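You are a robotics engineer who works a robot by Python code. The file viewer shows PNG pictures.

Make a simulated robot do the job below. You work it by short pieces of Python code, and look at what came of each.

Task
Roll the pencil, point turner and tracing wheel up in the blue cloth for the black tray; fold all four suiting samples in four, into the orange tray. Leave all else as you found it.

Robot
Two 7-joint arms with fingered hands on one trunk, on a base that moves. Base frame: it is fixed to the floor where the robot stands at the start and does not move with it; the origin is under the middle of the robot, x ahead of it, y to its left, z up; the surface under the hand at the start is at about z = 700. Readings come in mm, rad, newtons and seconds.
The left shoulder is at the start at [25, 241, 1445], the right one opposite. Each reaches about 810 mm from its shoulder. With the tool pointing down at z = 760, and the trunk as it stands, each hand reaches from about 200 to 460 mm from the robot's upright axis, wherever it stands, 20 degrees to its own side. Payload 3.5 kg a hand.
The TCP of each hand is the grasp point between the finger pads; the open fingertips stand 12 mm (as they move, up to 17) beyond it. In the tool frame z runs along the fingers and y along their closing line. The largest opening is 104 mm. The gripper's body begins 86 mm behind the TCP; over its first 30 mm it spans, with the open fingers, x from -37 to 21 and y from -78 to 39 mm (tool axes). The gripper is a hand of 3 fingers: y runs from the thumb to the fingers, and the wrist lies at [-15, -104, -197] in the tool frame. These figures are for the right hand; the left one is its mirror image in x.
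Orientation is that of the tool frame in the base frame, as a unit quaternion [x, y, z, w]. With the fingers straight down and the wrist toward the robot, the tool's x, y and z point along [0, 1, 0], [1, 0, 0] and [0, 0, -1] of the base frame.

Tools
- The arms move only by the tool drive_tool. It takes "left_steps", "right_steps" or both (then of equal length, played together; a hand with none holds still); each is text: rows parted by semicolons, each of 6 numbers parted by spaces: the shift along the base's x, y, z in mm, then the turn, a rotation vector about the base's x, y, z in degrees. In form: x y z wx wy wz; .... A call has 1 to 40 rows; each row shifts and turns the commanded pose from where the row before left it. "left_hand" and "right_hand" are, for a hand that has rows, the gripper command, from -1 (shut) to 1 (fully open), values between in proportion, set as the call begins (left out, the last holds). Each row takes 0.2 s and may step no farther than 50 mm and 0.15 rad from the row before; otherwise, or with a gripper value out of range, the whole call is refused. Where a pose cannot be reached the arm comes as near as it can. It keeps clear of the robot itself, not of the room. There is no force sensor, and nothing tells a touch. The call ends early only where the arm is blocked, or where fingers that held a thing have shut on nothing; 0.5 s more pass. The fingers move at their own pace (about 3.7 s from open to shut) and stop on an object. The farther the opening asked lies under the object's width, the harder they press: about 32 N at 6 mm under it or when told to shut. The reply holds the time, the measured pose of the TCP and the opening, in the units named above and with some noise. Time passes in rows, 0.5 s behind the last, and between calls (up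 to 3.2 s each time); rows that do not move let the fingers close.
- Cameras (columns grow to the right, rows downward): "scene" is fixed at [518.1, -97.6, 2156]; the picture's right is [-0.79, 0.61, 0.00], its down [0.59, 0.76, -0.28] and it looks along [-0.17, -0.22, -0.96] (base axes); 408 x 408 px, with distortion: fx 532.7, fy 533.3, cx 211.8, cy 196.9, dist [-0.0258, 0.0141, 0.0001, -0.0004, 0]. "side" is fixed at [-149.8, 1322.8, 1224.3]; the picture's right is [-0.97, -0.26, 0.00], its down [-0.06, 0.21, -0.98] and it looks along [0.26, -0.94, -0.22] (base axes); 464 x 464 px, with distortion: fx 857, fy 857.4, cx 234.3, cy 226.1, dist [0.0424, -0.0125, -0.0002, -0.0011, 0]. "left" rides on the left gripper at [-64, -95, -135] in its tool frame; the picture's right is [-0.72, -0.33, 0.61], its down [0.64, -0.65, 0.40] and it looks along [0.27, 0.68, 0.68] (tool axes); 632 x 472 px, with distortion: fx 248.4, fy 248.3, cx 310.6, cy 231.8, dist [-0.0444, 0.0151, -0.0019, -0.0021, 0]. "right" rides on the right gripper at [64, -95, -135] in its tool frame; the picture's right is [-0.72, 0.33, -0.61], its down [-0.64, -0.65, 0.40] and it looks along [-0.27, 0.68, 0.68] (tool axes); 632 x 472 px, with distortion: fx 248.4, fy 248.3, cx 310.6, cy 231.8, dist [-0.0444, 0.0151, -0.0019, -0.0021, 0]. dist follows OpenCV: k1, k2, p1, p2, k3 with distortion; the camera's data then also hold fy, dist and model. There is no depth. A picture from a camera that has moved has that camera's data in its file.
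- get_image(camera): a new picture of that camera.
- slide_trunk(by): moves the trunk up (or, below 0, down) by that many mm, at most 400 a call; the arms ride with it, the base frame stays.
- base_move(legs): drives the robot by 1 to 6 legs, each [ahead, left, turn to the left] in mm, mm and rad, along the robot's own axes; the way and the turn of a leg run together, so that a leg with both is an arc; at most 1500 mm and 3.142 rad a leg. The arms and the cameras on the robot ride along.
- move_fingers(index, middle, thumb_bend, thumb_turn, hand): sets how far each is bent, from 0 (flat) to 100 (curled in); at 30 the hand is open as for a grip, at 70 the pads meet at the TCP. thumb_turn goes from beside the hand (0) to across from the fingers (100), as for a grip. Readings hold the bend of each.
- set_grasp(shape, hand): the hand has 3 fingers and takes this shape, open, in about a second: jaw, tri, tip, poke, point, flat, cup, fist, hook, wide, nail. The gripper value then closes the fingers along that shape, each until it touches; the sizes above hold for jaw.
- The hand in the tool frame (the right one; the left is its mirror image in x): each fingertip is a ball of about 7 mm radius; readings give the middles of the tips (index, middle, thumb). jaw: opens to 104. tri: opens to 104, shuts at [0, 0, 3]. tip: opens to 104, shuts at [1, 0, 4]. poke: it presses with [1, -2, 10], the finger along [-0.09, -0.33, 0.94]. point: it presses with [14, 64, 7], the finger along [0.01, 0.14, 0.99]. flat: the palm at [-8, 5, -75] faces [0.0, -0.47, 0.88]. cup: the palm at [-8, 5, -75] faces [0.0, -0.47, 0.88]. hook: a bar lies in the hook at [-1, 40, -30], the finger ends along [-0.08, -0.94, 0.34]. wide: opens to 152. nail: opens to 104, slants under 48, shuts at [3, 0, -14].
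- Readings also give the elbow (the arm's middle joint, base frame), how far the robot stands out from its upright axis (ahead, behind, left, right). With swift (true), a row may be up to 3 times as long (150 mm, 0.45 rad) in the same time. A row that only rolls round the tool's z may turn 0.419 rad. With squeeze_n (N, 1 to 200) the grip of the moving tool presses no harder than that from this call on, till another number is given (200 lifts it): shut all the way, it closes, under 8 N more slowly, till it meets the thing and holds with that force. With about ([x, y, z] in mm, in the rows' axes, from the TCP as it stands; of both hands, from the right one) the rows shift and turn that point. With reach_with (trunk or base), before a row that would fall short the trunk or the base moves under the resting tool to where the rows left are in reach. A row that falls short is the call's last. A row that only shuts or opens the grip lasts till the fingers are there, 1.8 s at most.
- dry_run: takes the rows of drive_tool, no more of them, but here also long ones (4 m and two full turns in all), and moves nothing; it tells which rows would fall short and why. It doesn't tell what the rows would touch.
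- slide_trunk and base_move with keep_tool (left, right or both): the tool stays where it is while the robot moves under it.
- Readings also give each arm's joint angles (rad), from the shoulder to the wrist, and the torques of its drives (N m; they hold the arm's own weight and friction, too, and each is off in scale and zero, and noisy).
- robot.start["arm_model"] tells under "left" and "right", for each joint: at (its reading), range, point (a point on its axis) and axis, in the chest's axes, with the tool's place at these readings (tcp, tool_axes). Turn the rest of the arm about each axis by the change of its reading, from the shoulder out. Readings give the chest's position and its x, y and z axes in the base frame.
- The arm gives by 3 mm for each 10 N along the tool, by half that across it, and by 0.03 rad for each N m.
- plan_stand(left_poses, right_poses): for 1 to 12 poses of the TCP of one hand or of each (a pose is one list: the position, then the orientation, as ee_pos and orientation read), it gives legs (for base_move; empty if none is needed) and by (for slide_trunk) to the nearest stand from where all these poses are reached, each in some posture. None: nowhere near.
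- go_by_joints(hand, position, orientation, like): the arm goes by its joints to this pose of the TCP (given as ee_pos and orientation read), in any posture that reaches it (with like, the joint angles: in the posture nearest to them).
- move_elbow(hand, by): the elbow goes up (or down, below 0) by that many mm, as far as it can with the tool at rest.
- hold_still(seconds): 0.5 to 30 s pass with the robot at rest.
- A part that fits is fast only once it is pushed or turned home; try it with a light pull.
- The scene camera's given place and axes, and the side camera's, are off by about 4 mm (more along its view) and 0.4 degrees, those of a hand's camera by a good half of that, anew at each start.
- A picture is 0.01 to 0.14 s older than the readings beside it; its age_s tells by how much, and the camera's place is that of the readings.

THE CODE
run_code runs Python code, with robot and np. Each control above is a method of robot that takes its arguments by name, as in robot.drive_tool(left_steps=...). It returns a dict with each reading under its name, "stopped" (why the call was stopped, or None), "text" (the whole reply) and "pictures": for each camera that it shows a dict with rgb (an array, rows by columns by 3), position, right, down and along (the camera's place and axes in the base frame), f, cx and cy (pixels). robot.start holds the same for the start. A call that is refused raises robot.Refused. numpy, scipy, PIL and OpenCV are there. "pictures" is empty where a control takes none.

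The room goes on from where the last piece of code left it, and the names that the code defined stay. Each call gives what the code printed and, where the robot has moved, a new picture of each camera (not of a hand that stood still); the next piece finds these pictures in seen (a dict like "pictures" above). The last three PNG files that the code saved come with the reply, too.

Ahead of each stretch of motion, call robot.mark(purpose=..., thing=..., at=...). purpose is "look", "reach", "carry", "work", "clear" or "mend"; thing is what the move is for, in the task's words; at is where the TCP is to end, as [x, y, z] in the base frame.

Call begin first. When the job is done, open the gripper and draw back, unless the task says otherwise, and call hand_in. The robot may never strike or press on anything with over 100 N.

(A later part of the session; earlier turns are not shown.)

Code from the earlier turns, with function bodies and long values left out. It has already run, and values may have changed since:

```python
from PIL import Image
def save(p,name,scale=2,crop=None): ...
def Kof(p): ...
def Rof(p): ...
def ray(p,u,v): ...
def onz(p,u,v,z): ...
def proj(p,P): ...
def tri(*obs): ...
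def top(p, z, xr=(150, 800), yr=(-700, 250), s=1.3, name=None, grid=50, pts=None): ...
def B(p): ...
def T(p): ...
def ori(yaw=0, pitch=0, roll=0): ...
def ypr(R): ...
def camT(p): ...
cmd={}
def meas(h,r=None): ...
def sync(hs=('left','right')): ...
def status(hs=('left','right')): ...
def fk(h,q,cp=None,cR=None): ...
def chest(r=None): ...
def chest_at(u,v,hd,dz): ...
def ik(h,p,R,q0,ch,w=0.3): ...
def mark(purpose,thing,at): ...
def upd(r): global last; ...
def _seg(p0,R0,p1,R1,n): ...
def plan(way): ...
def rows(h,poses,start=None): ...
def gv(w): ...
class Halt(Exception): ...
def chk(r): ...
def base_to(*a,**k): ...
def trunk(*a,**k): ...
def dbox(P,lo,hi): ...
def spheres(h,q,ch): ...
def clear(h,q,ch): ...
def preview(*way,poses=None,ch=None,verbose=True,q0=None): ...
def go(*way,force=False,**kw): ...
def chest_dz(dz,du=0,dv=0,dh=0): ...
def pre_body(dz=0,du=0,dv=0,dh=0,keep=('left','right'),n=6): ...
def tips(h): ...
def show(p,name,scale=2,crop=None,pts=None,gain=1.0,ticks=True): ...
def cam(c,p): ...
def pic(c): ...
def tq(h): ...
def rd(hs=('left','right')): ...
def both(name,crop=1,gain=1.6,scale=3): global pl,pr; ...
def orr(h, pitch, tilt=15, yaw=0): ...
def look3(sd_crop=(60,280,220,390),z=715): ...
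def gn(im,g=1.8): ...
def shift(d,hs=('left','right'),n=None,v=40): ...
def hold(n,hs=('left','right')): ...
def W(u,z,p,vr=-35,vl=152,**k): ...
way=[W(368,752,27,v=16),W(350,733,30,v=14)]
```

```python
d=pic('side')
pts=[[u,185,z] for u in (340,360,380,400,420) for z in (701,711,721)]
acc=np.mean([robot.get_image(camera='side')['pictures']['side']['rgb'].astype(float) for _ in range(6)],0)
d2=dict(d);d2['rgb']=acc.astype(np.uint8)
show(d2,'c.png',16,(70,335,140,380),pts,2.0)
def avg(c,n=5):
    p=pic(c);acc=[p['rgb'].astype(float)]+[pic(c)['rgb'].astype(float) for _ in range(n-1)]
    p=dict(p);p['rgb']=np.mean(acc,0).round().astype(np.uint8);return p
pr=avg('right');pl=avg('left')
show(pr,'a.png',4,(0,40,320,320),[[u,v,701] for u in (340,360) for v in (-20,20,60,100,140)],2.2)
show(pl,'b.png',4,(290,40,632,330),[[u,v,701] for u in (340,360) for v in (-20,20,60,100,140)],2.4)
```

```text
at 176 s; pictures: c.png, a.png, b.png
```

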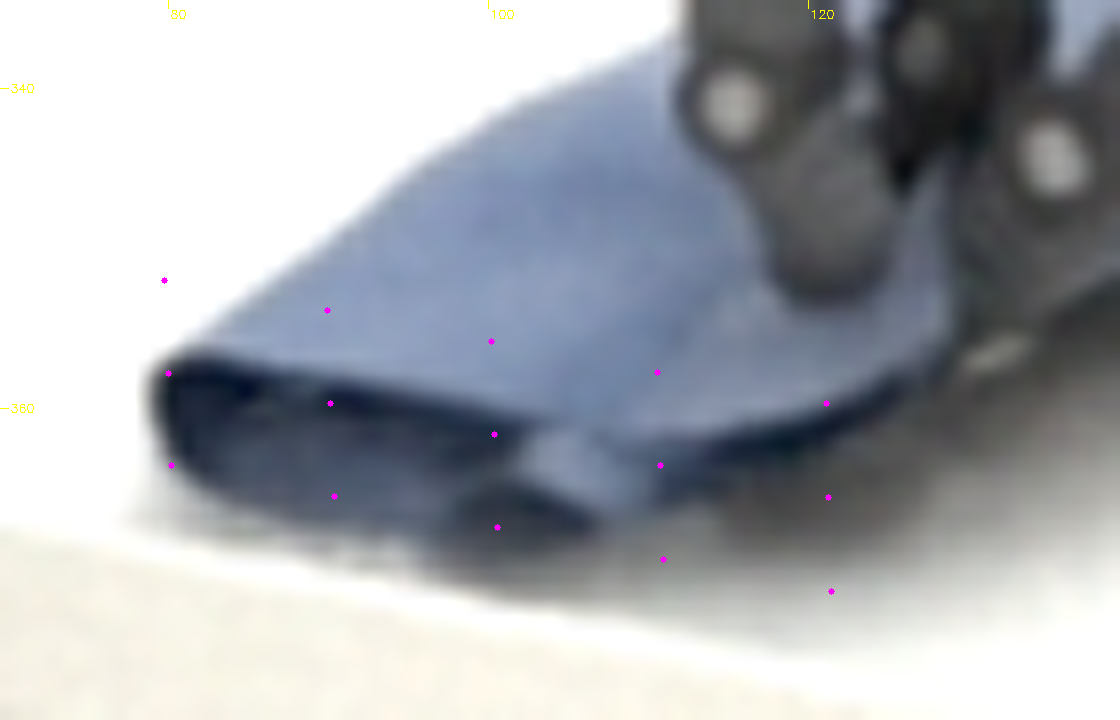

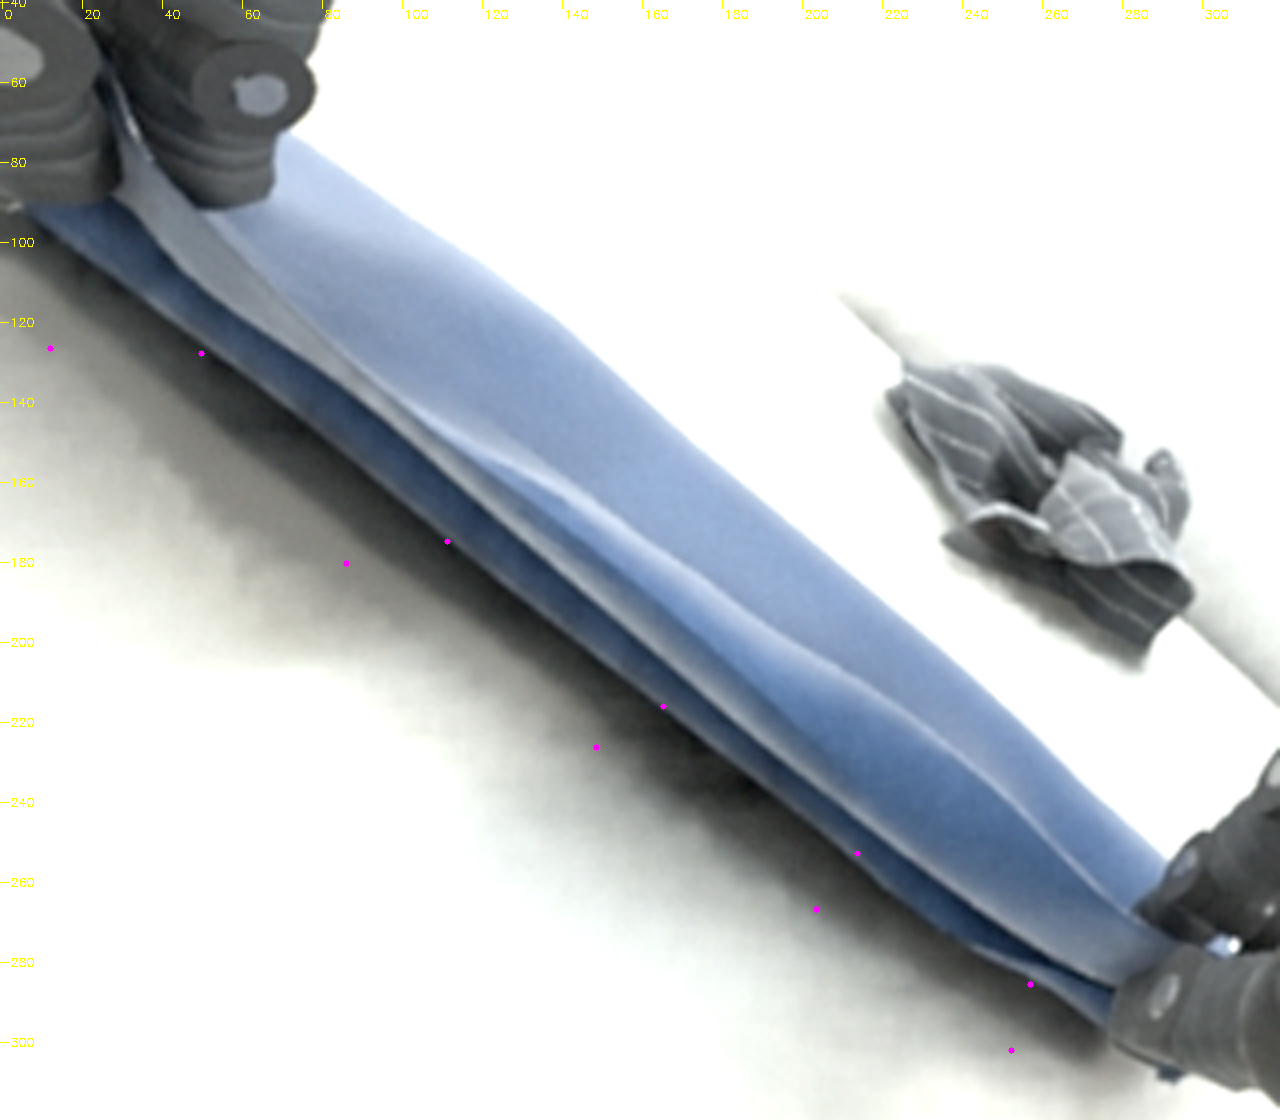

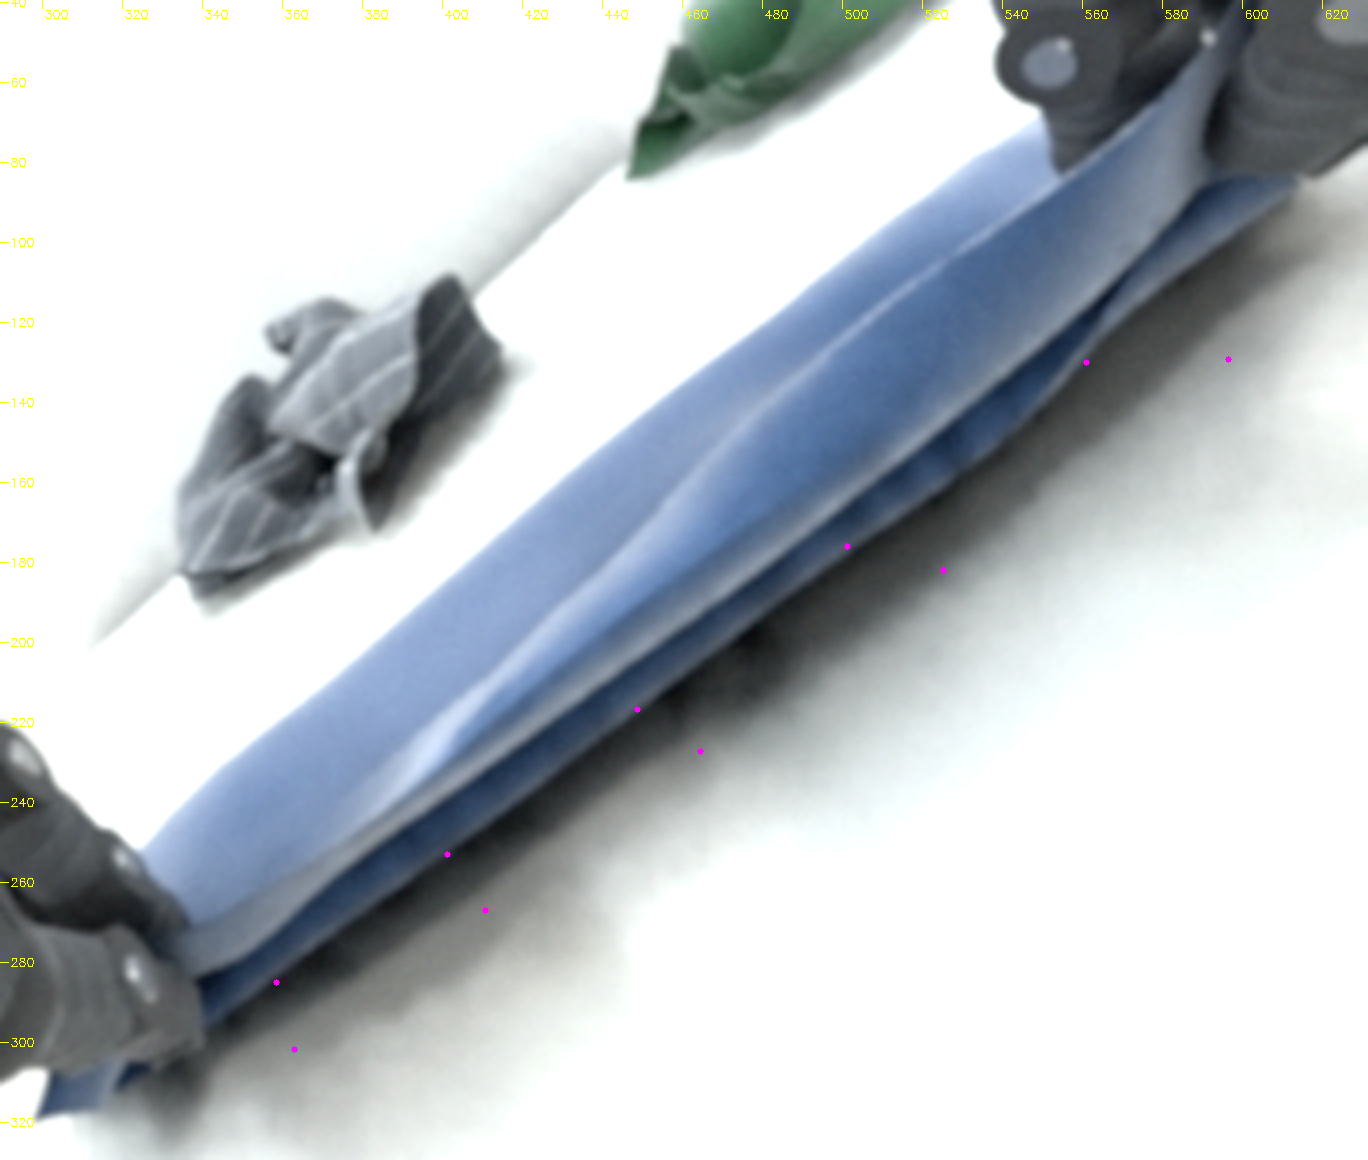

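```python
mark('clear','blue cloth',(305,-35,765))
go(W(346,727,26,n=2),W(340,726,22,n=3),L=30,R=30)
go(W(318,724,12,v=10),W(300,732,8,v=14),W(305,765,6,v=25))
status(); look3()
```

```text
left pos [303.2 152.  764.4] ypr [0.2 6.1 0.1] err [-1.8  0.  -0.6] w 30.5 elbow [ 52. 414. 984.] q [ 0.31  0.36 -1.15  1.78 -0.36 -1.26  1.26]
right pos [304.  -35.5 764.3] ypr [0.1 5.8 0.2] err [-1.  -0.5 -0.7] w 31.3 elbow [ -31. -234.  974.] q [-0.02  0.34 -0.68  1.89 -0.36 -1.05  0.88]
t 178.8 base [-73.  89.] 0.2 chest [ -43.   91. 1267.] stopped None
at 179 s; pictures: scene, right, left, side, a.png, b.png, c.png
```

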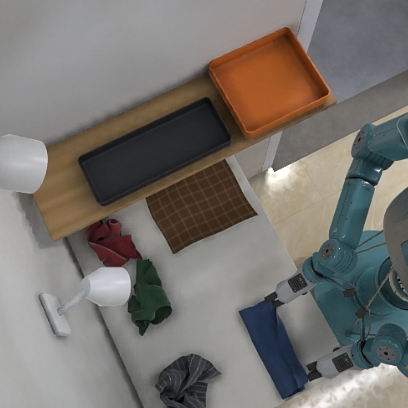

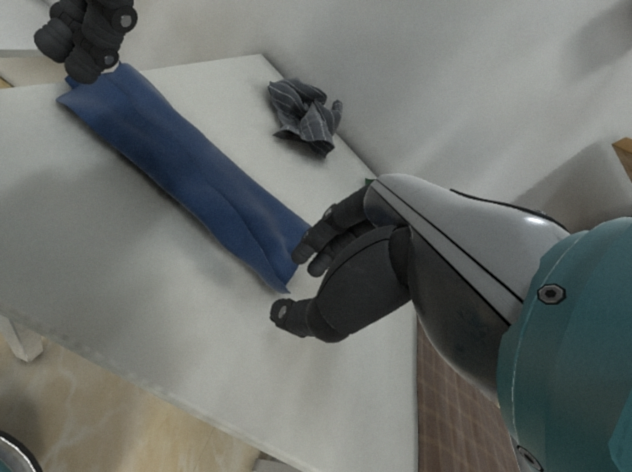

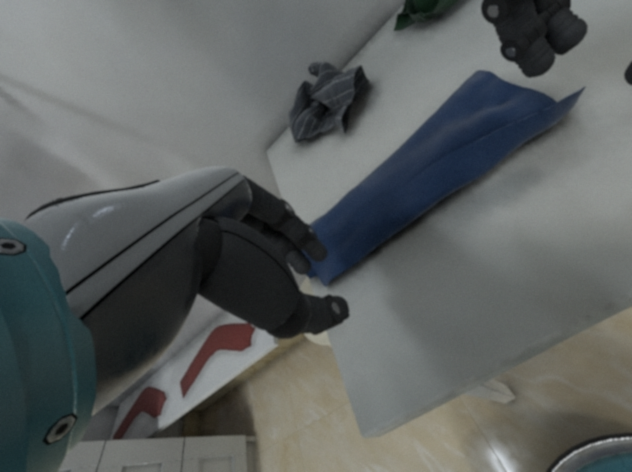

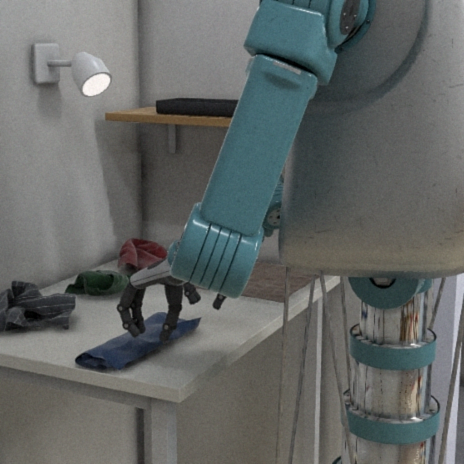

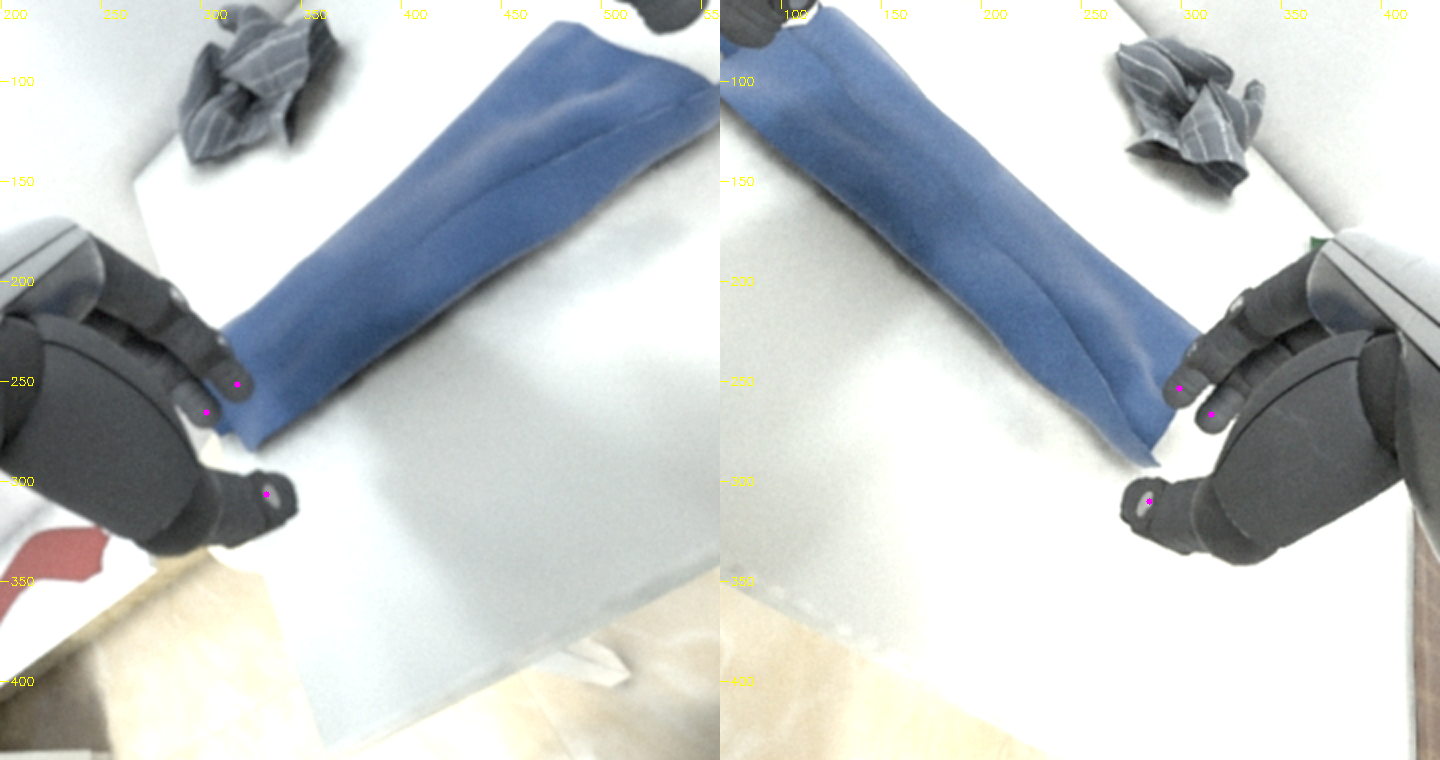

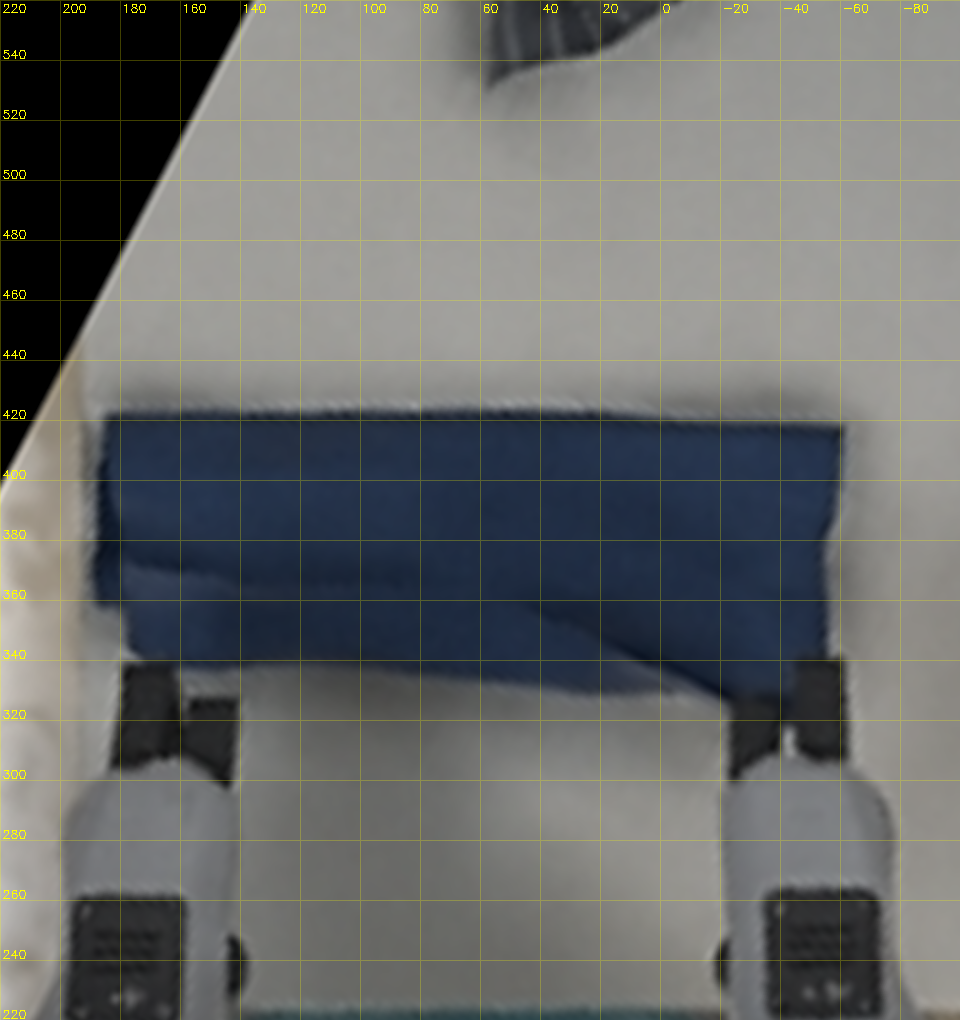

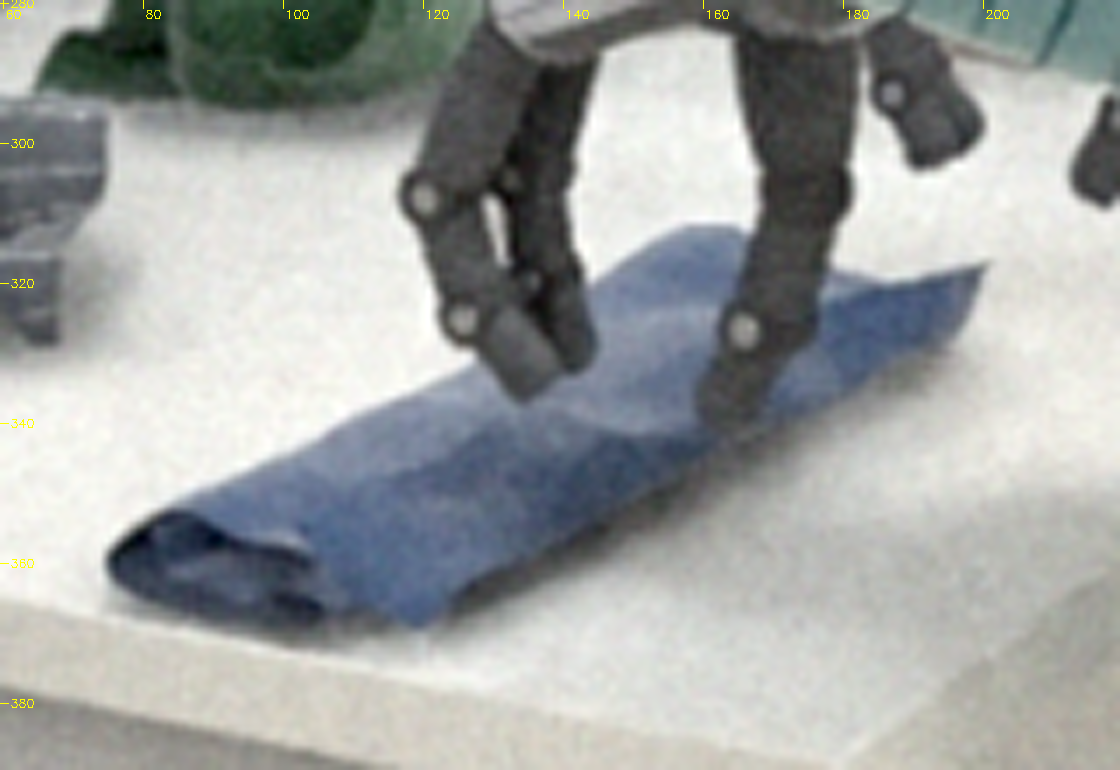

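```python
d=avg('side',8)
show(d,'c.png',12,(70,330,170,380),None,2.0)
pr=avg('right');pl=avg('left')
def ce(im,lo=1,hi=99):
    g=im.astype(float);m=(g[...,2]>g[...,0]*1.25);a,b=np.percentile(g[m].mean(-1),[lo,hi]);return np.clip((g-a*0.7)/(b*1.3-a*0.7),0,1).__mul__(255).astype(np.uint8)
Image.fromarray(ce(top(pr,712,xr=(300,450),yr=(-90,210),s=4,grid=0))).save('a.png')
Image.fromarray(ce(top(pl,712,xr=(300,450),yr=(-90,210),s=4,grid=0))).save('b.png')
```

```text
at 179 s; pictures: c.png, a.png, b.png
```

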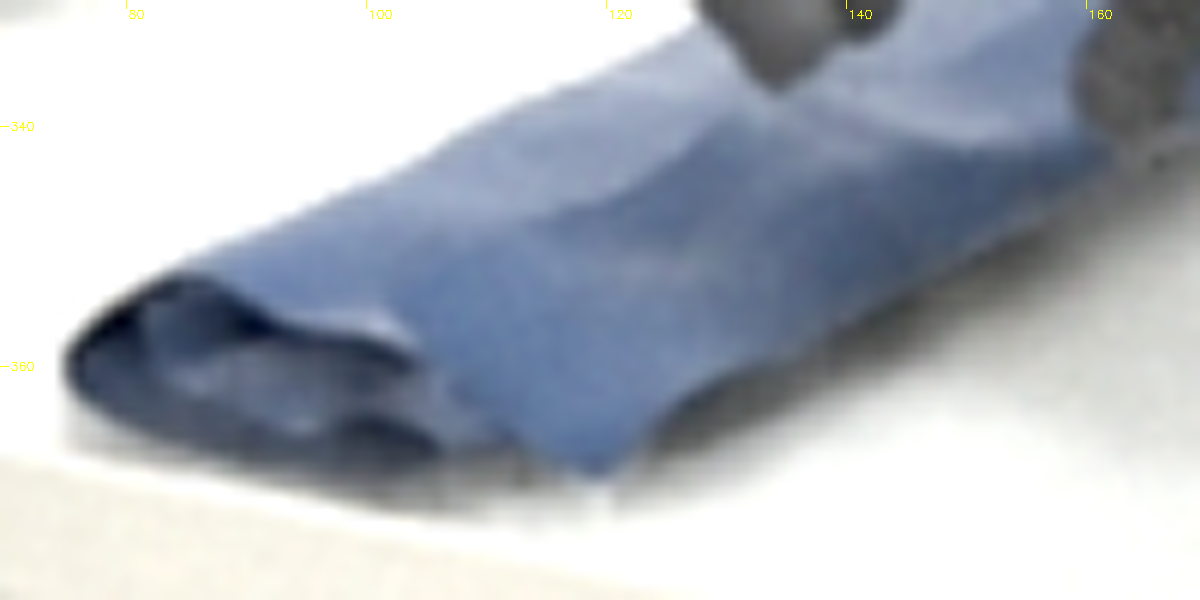

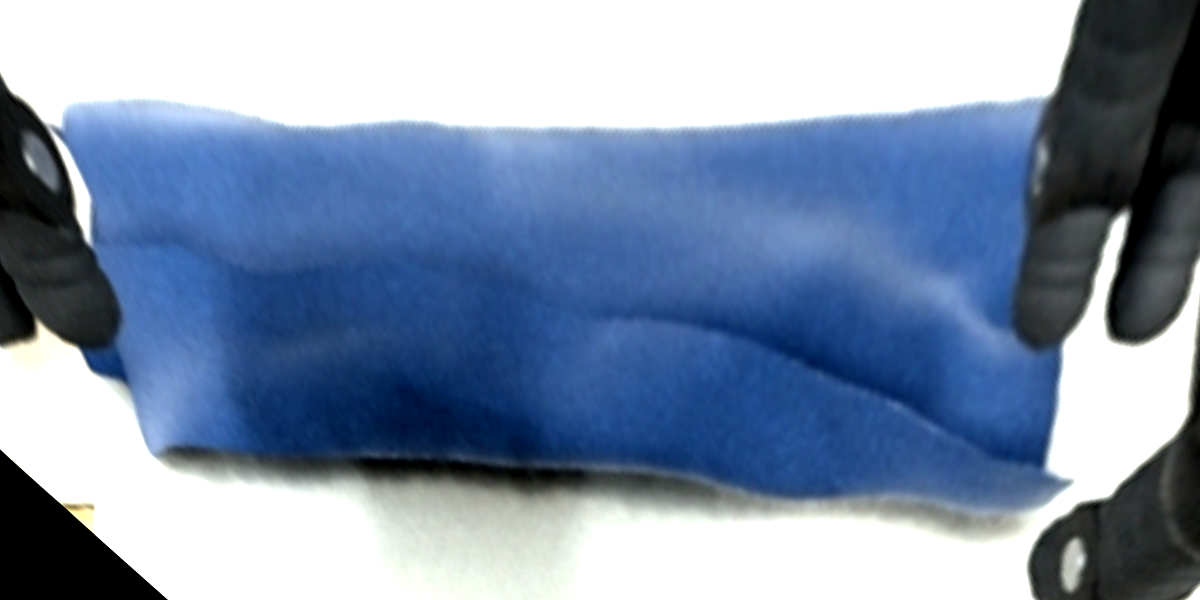

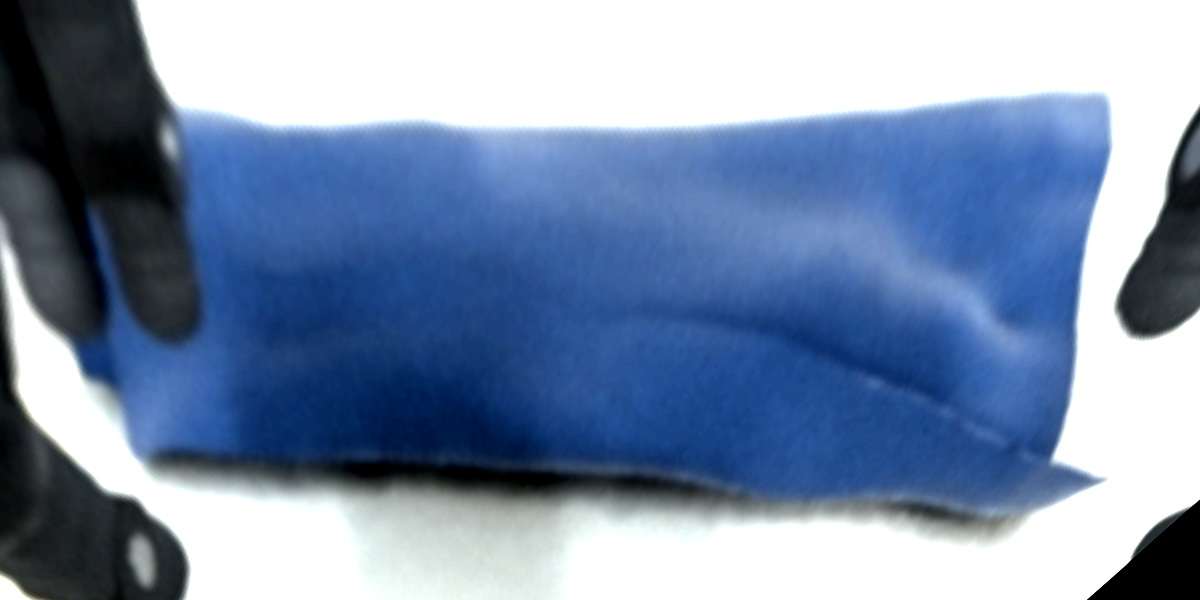

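```python
def tiptool(h): 
    p,R=meas(h);return R.inv().apply(tips(h)-p)
Rl=orr('left',-12,8);Rr=orr('right',-12,8)
def FT(pl_,pr_,tl,tr,**k): return dict(left=(np.array(pl_)-Rl.apply(tl),Rl),right=(np.array(pr_)-Rr.apply(tr),Rr),**k)
tl=np.array([2.5,42,7]);tr=np.array([-2.5,42,7])
w=[FT((404,165,742),(362,-6,745),tl,tr,n=6)]
preview(*w,FT((402,165,714),(356,-6,724),tl,tr),FT((290,140,711),(285,0,711),tl,tr))
mark('reach','blue cloth',w[0]['left'][0])
go(*w,L=70,R=70)
status();print(tiptool('left').round(1),tiptool('right').round(1));print(tips('left').round(1),tips('right').round(1))
both('a.png',2,2.0);d=avg('side',4);show(d,'c.png',7,(60,280,220,390),None,1.6)
```

```text
left 10 rows; clearance (79, 'table', 14, 9) ik err 0.0 end elbow [ 51. 420. 985.] q [ 0.3   0.38 -1.11  1.74  0.01 -1.2   1.22] ext 418
right 10 rows; clearance (65, 'shelf', 5, 8) ik err 0.0 end elbow [ -17. -233.  974.] q [ 0.03  0.34 -0.75  1.82 -0.03 -1.15  0.9 ] ext 402
left pos [363.7 164.  757.1] ypr [  0.1 -11.9  -8. ] err [-0.8  0.5 -0.8] w 70.5 elbow [ 115.  411. 1008.] q [ 0.53  0.35 -1.    1.53  0.26 -1.16  1.02]
right pos [321.7  -5.5 759.4] ypr [  0.3 -11.8   8.2] err [-0.7 -1.  -1.5] w 68.9 elbow [  32. -212.  973.] q [ 0.19  0.26 -0.62  1.73  0.1  -1.23  0.73]
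t 180.5 base [-73.  89.] 0.2 chest [ -43.   90. 1266.] stopped None
[[ -5.5  41.6   3.3]
 [ 11.4  42.1   4.3]
 [  0.  -42.4   3. ]] [[  5.9  42.4   3.8]
 [-10.9  41.4   3.8]
 [ -0.3 -43.8   3.8]]
[[403.9 158.2 746.1]
 [403.6 174.8 742.7]
 [321.6 163.6 762.9]] [[362.6   1.1 747.9]
 [361.2 -15.6 745.8]
 [278.   -5.5 764.6]]
at 180 s; pictures: scene, right, left, side, a.png, c.png
```

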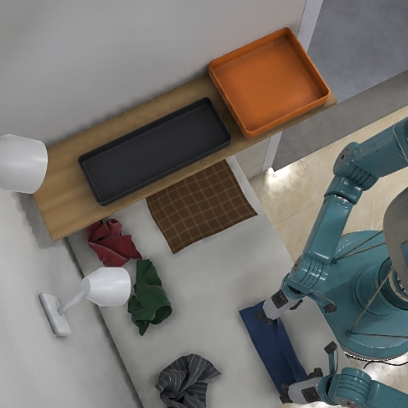

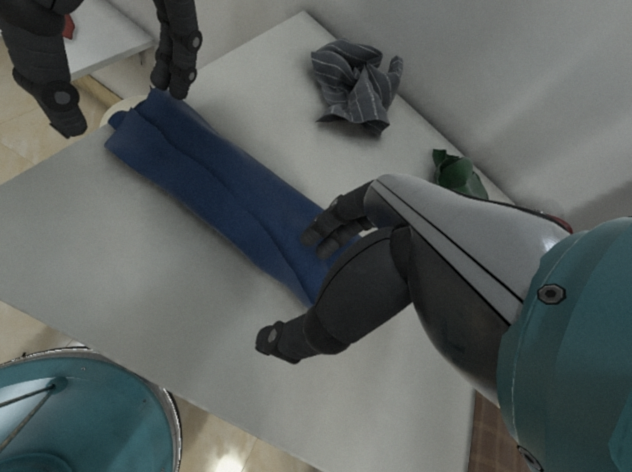

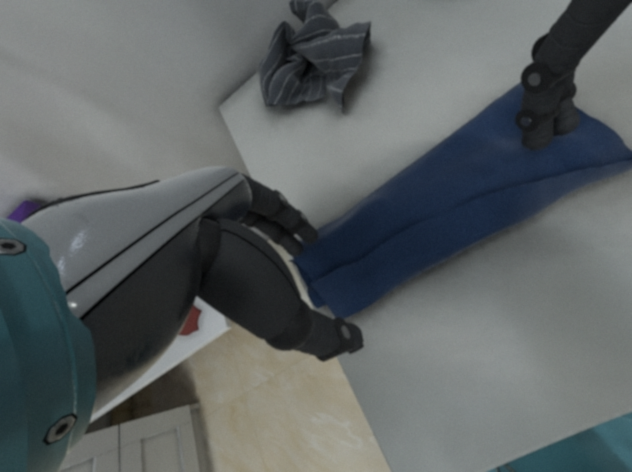

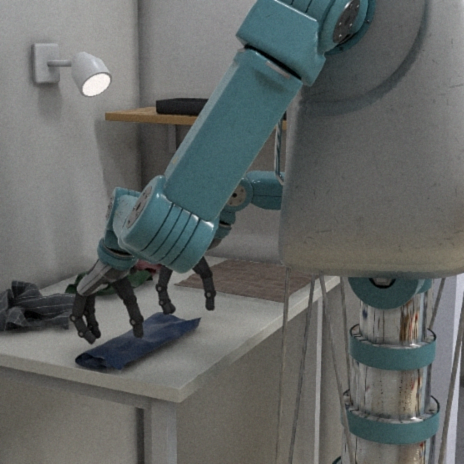

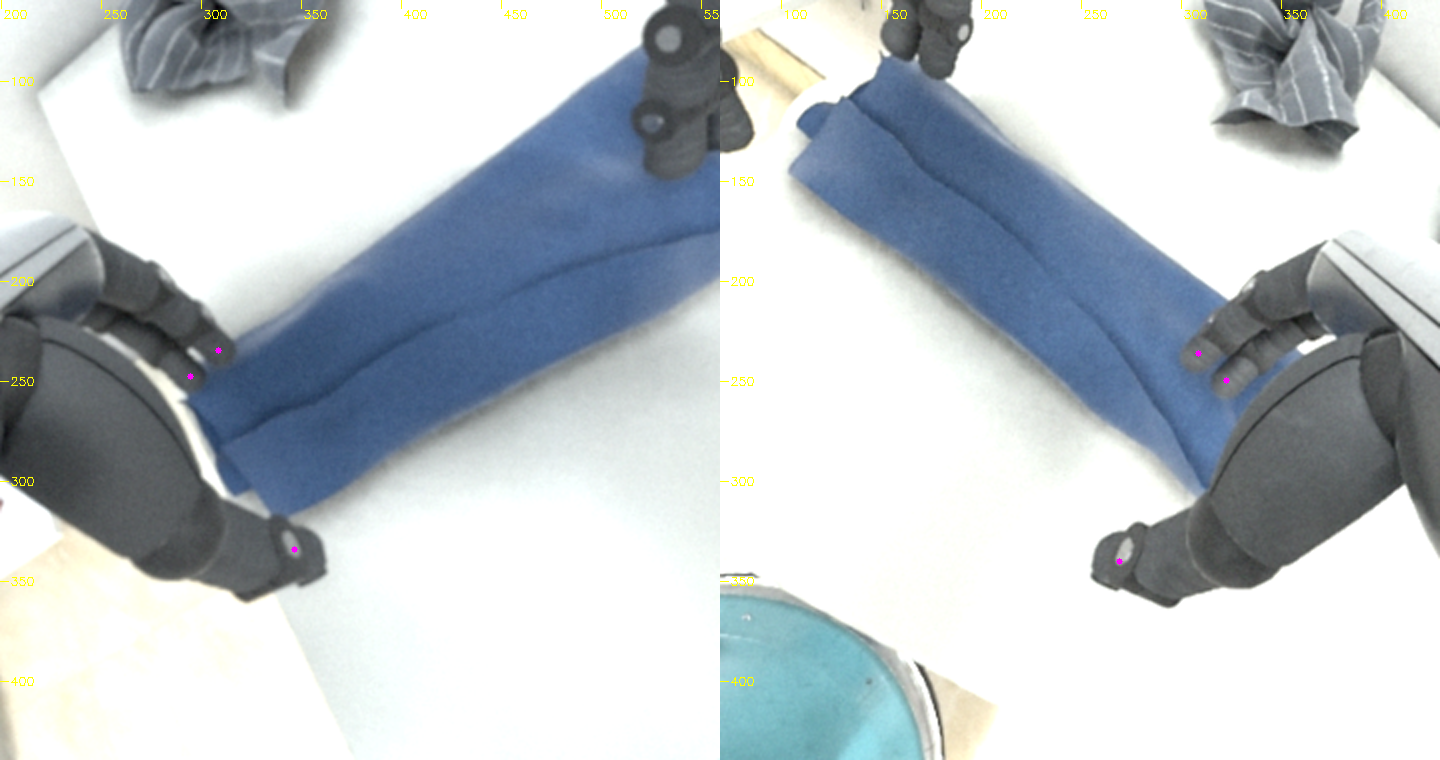

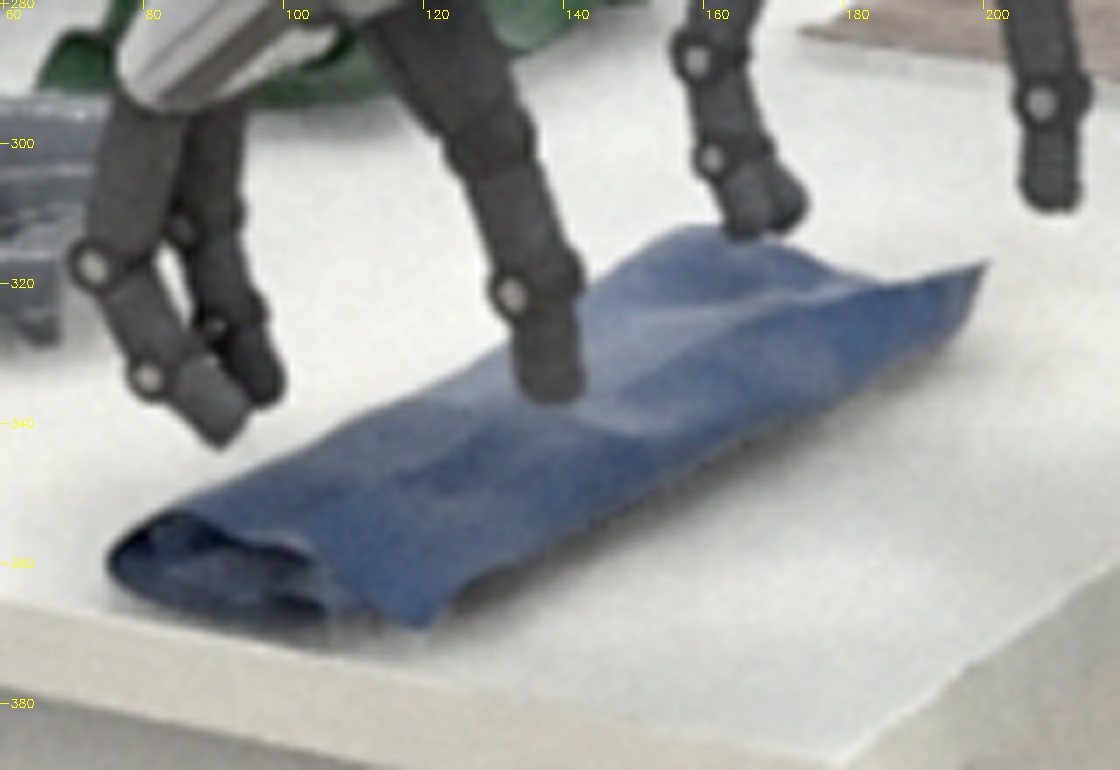

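```python
print(tri((pl,308,283),(pr,132,108)),tri((pl,337,317),(pr,103,145)),tri((pl,293,260),(pr,151,90)))
pr=avg('right');pl=avg('left')
ims=[]
for z in (708,716):
    ims.append(np.hstack([ce(top(p,z,xr=(300,450),yr=(-70,200),s=2.6,grid=0)) for p in (pl,pr)]))
Image.fromarray(np.vstack(ims)).save('a.png')
show(pl,'b.png',6,(270,200,450,340),None,2.5)
```

```text
(array([383.8, 188.2, 711.5]), [0.8, 0.8]) (array([345.8, 182.5, 699.9]), [0.4, 0.4]) (array([410. , 190.7, 714.9]), [0.2, 0.2])
at 180 s; pictures: a.png, b.png
```

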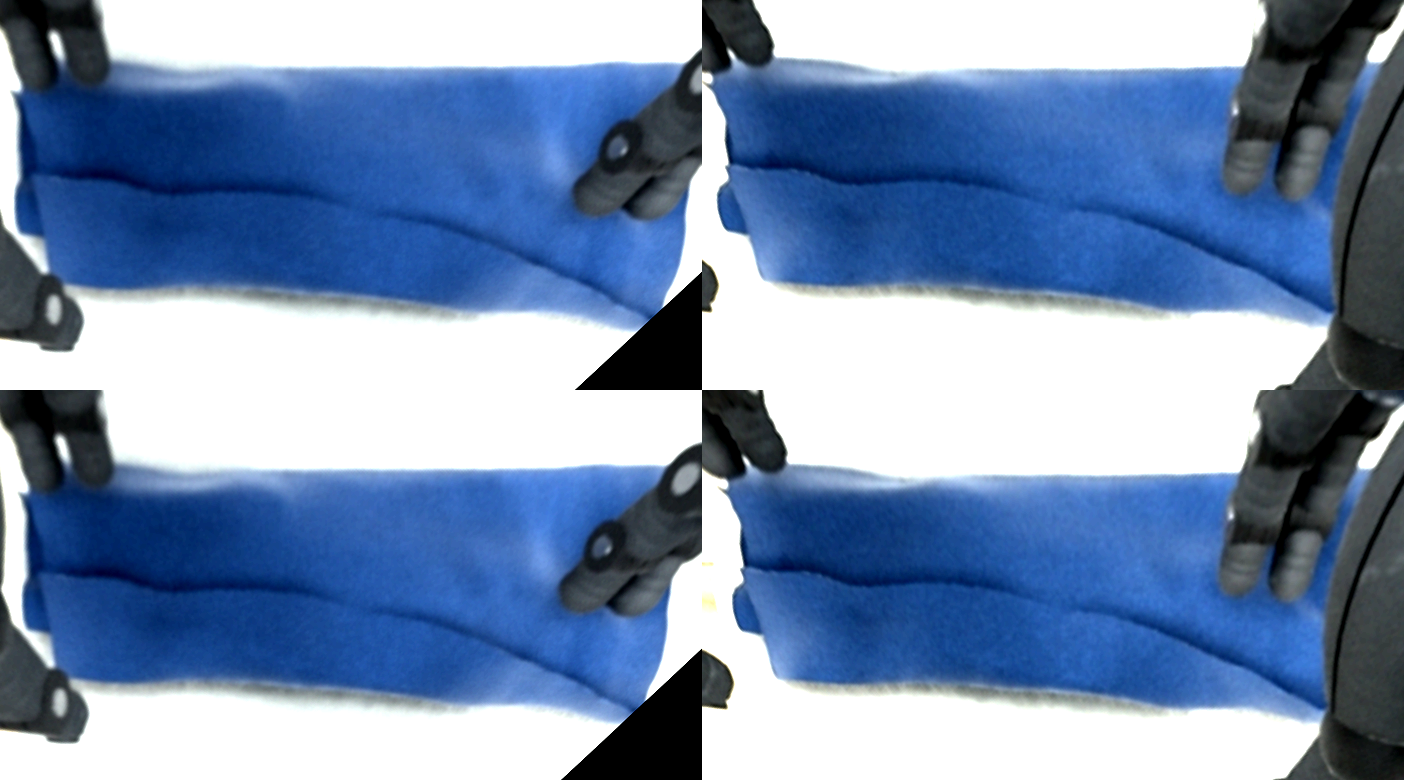

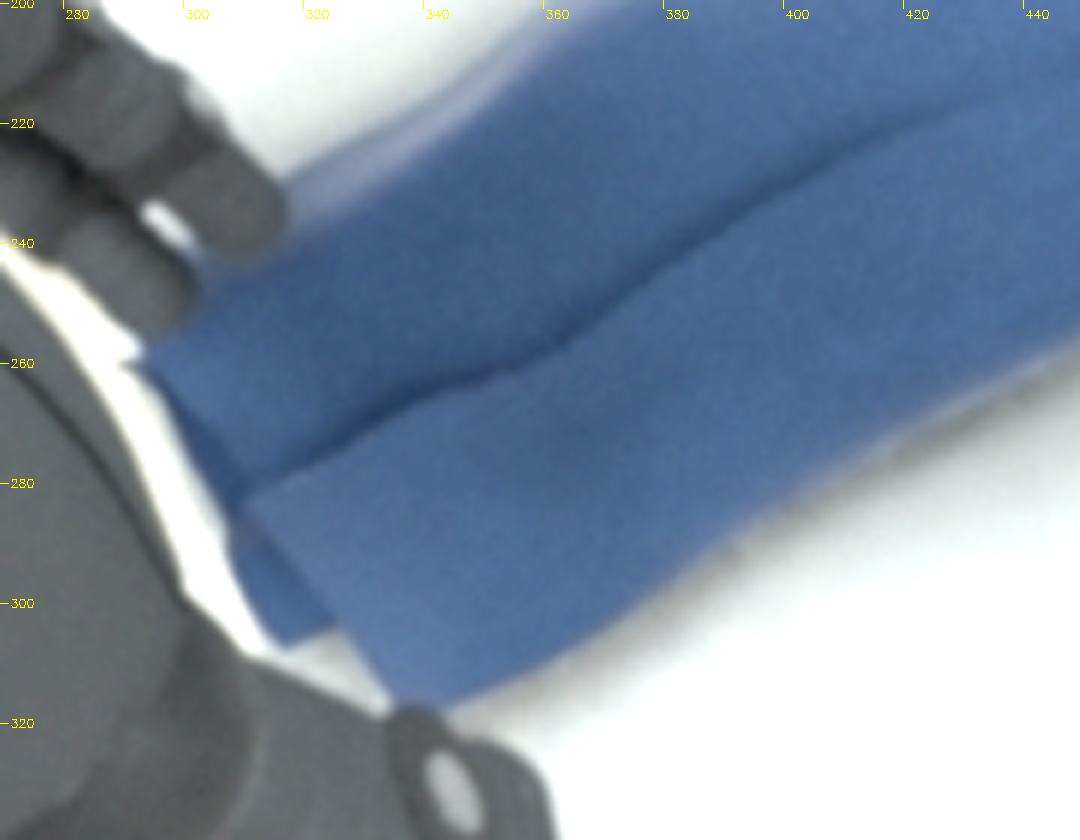

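```python
tl=np.array([11.3,42,4]);tr=np.array([-11,42,4])   # the lower (middle) fingertips
w=[FT((397,176,722),(358,-14,728),tl,tr,v=22),FT((395,176,713),(352,-14,721),tl,tr,n=2),FT((380,176,713.5),(345,-14,716),tl,tr,n=2),FT((360,174,715),(335,-14,712),tl,tr,n=2),FT((338,170,712),(322,-14,711),tl,tr,n=2)]
mark('work','blue cloth',w[-1]['left'][0])
go(*w)
status();both('a.png',2,2.0);d=avg('side',4);show(d,'c.png',7,(60,280,220,390),None,1.6)
```

```text
left pos [296.8 160.  725.6] ypr [  0.2 -11.8  -7.8] err [-1.3  0.6 -0.5] w 70.5 elbow [ 71. 423. 993.] q [ 0.37  0.39 -1.05  1.64  0.11 -1.13  1.13]
right pos [281.6  -4.6 723.5] ypr [  0.4 -11.7   8.2] err [-0.5 -1.  -1.6] w 68.9 elbow [  -2. -217.  971.] q [ 0.08  0.28 -0.66  1.72  0.02 -1.12  0.78]
t 182.9 base [-73.  89.] 0.2 chest [ -43.   91. 1267.] stopped None
at 183 s; pictures: scene, right, left, side, a.png, c.png
```

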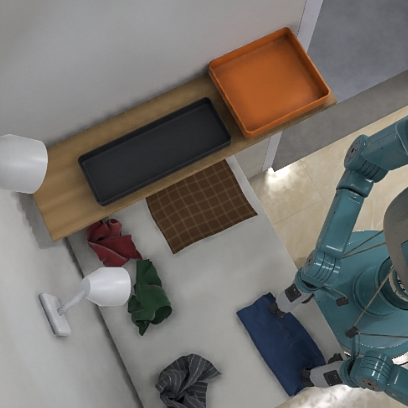

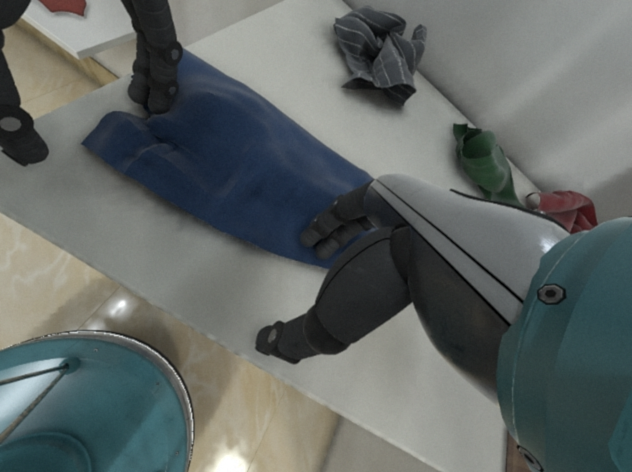

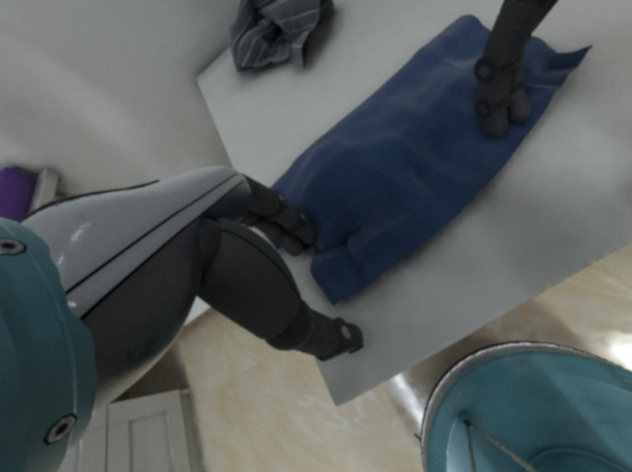

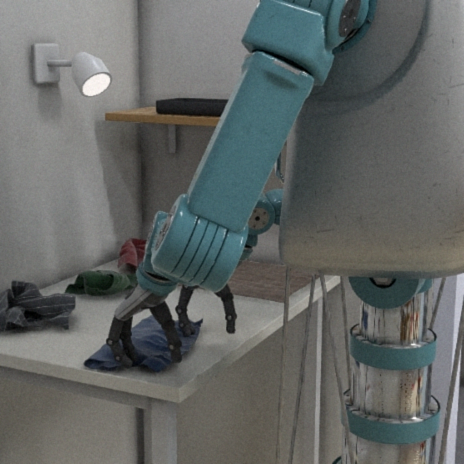

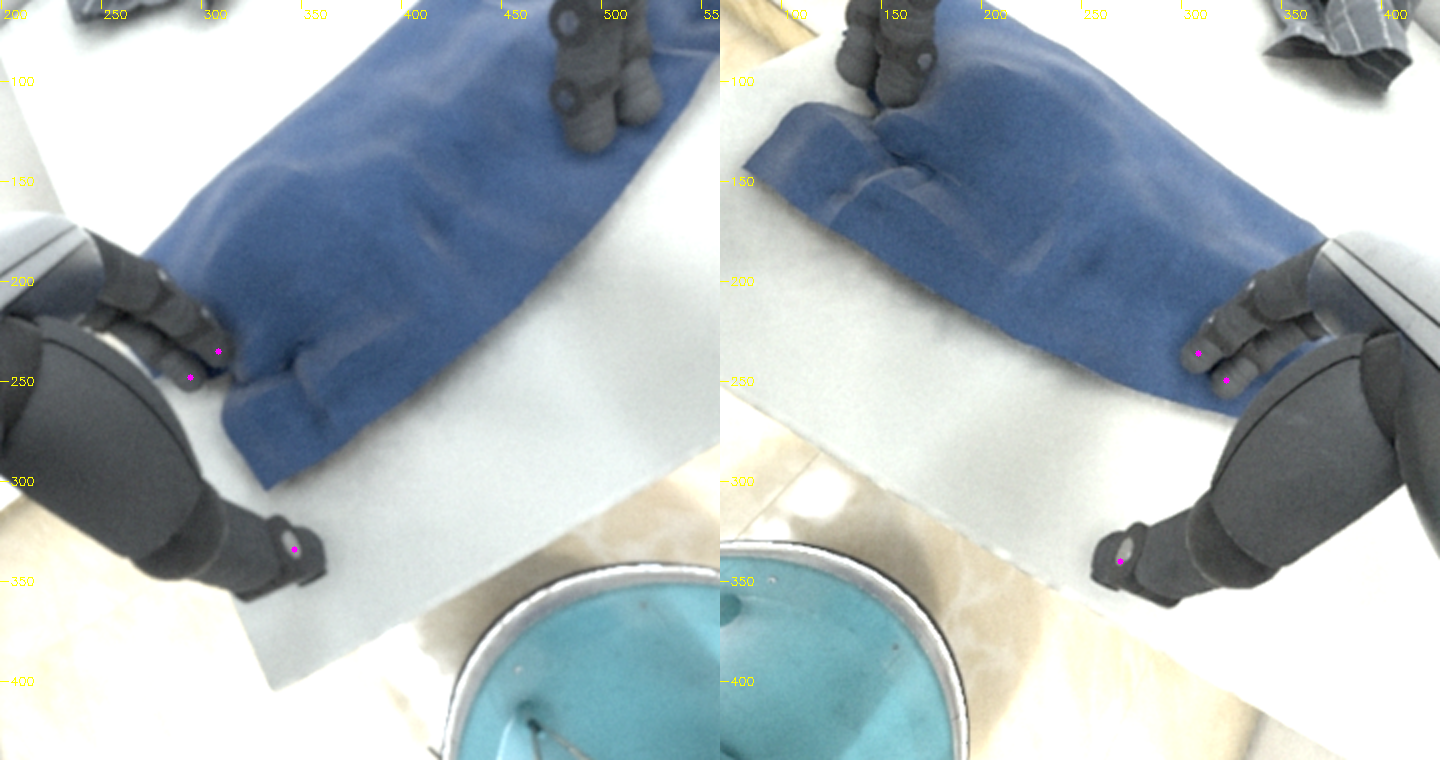

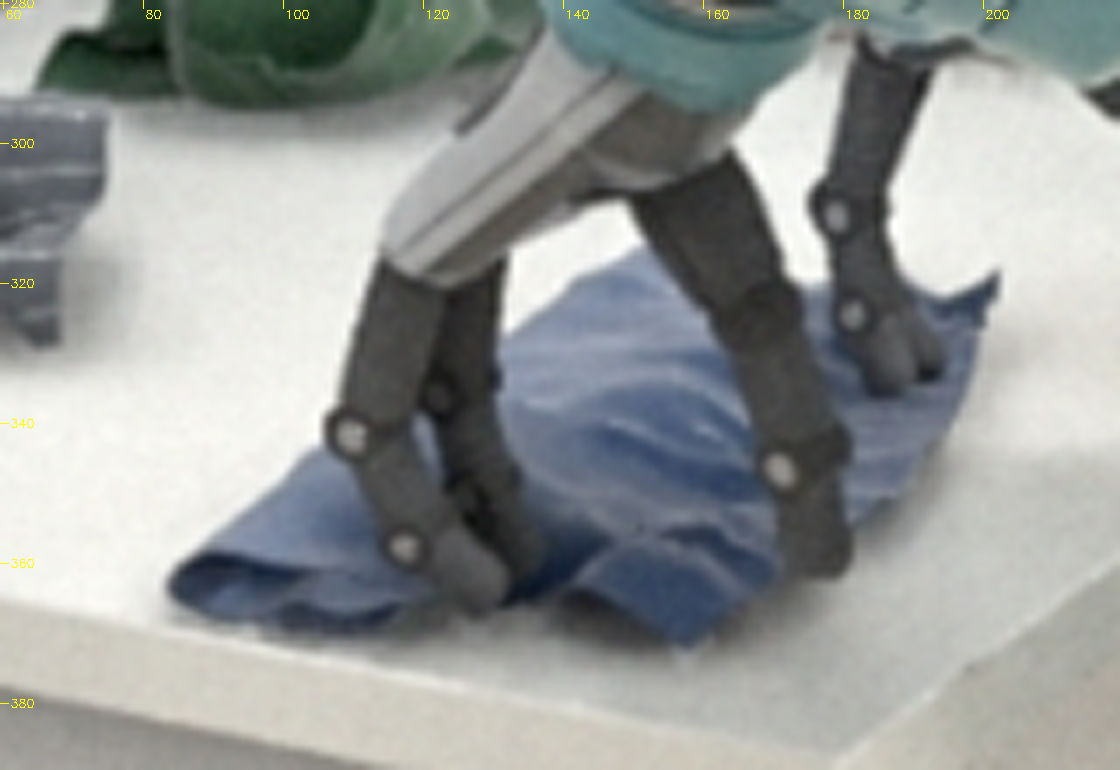

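```python
w=[dict(left=(cmd['left'][0]+[-3,2,28],None),right=(cmd['right'][0]+[-3,0,28],None),v=16),
   dict(left=([350,235,800],orr('left',-5,10)),right=([350,40,775],ori(0,-3)),v=45),
   dict(left=([430,270,800],orr('left',0,10)),right=([392,66,765],ori(0,0)),v=40)]
preview(*w)
mark('reach','blue cloth roll',(392,66,765))
go(*w)
status();both('a.png',2,2.0);d=avg('side',4);show(d,'c.png',7,(60,280,220,390),None,1.6)
Image.fromarray(np.vstack([top(p,710,xr=(260,460),yr=(-90,210),s=3,grid=20) for p in (gn_ for gn_ in (pl,pic('scene')))])).save('b.png')
```

```text
left 8 rows; clearance (92, 'table', 14, 0) ik err 0.0 end elbow [  96.  475. 1028.] q [ 0.48  0.56 -0.79  1.61  0.34 -0.93  0.84] ext 444
right 8 rows; clearance (74, 'shelf', 5, 1) ik err 0.0 end elbow [  98. -153.  987.] q [ 0.43  0.09 -0.89  1.42 -0.19 -1.17  0.96] ext 478
left pos [429.1 270.7 799.2] ypr [-0.1  0.1 -9.8] err [-0.9  0.7 -0.8] w 70.5 elbow [ 107.  487. 1041.] q [ 0.55  0.62 -0.91  1.61  0.35 -0.9   0.94]
right pos [391.5  64.8 764.3] ypr [-0.2 -0.4 -0.1] err [-0.5 -1.2 -0.7] w 68.9 elbow [  87. -144.  983.] q [ 0.39  0.05 -0.82  1.42 -0.23 -1.16  0.89]
t 185.0 base [-73.  89.] 0.2 chest [ -43.   91. 1267.] stopped None
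at 185 s; pictures: scene, right, left, side, a.png, c.png, b.png
```

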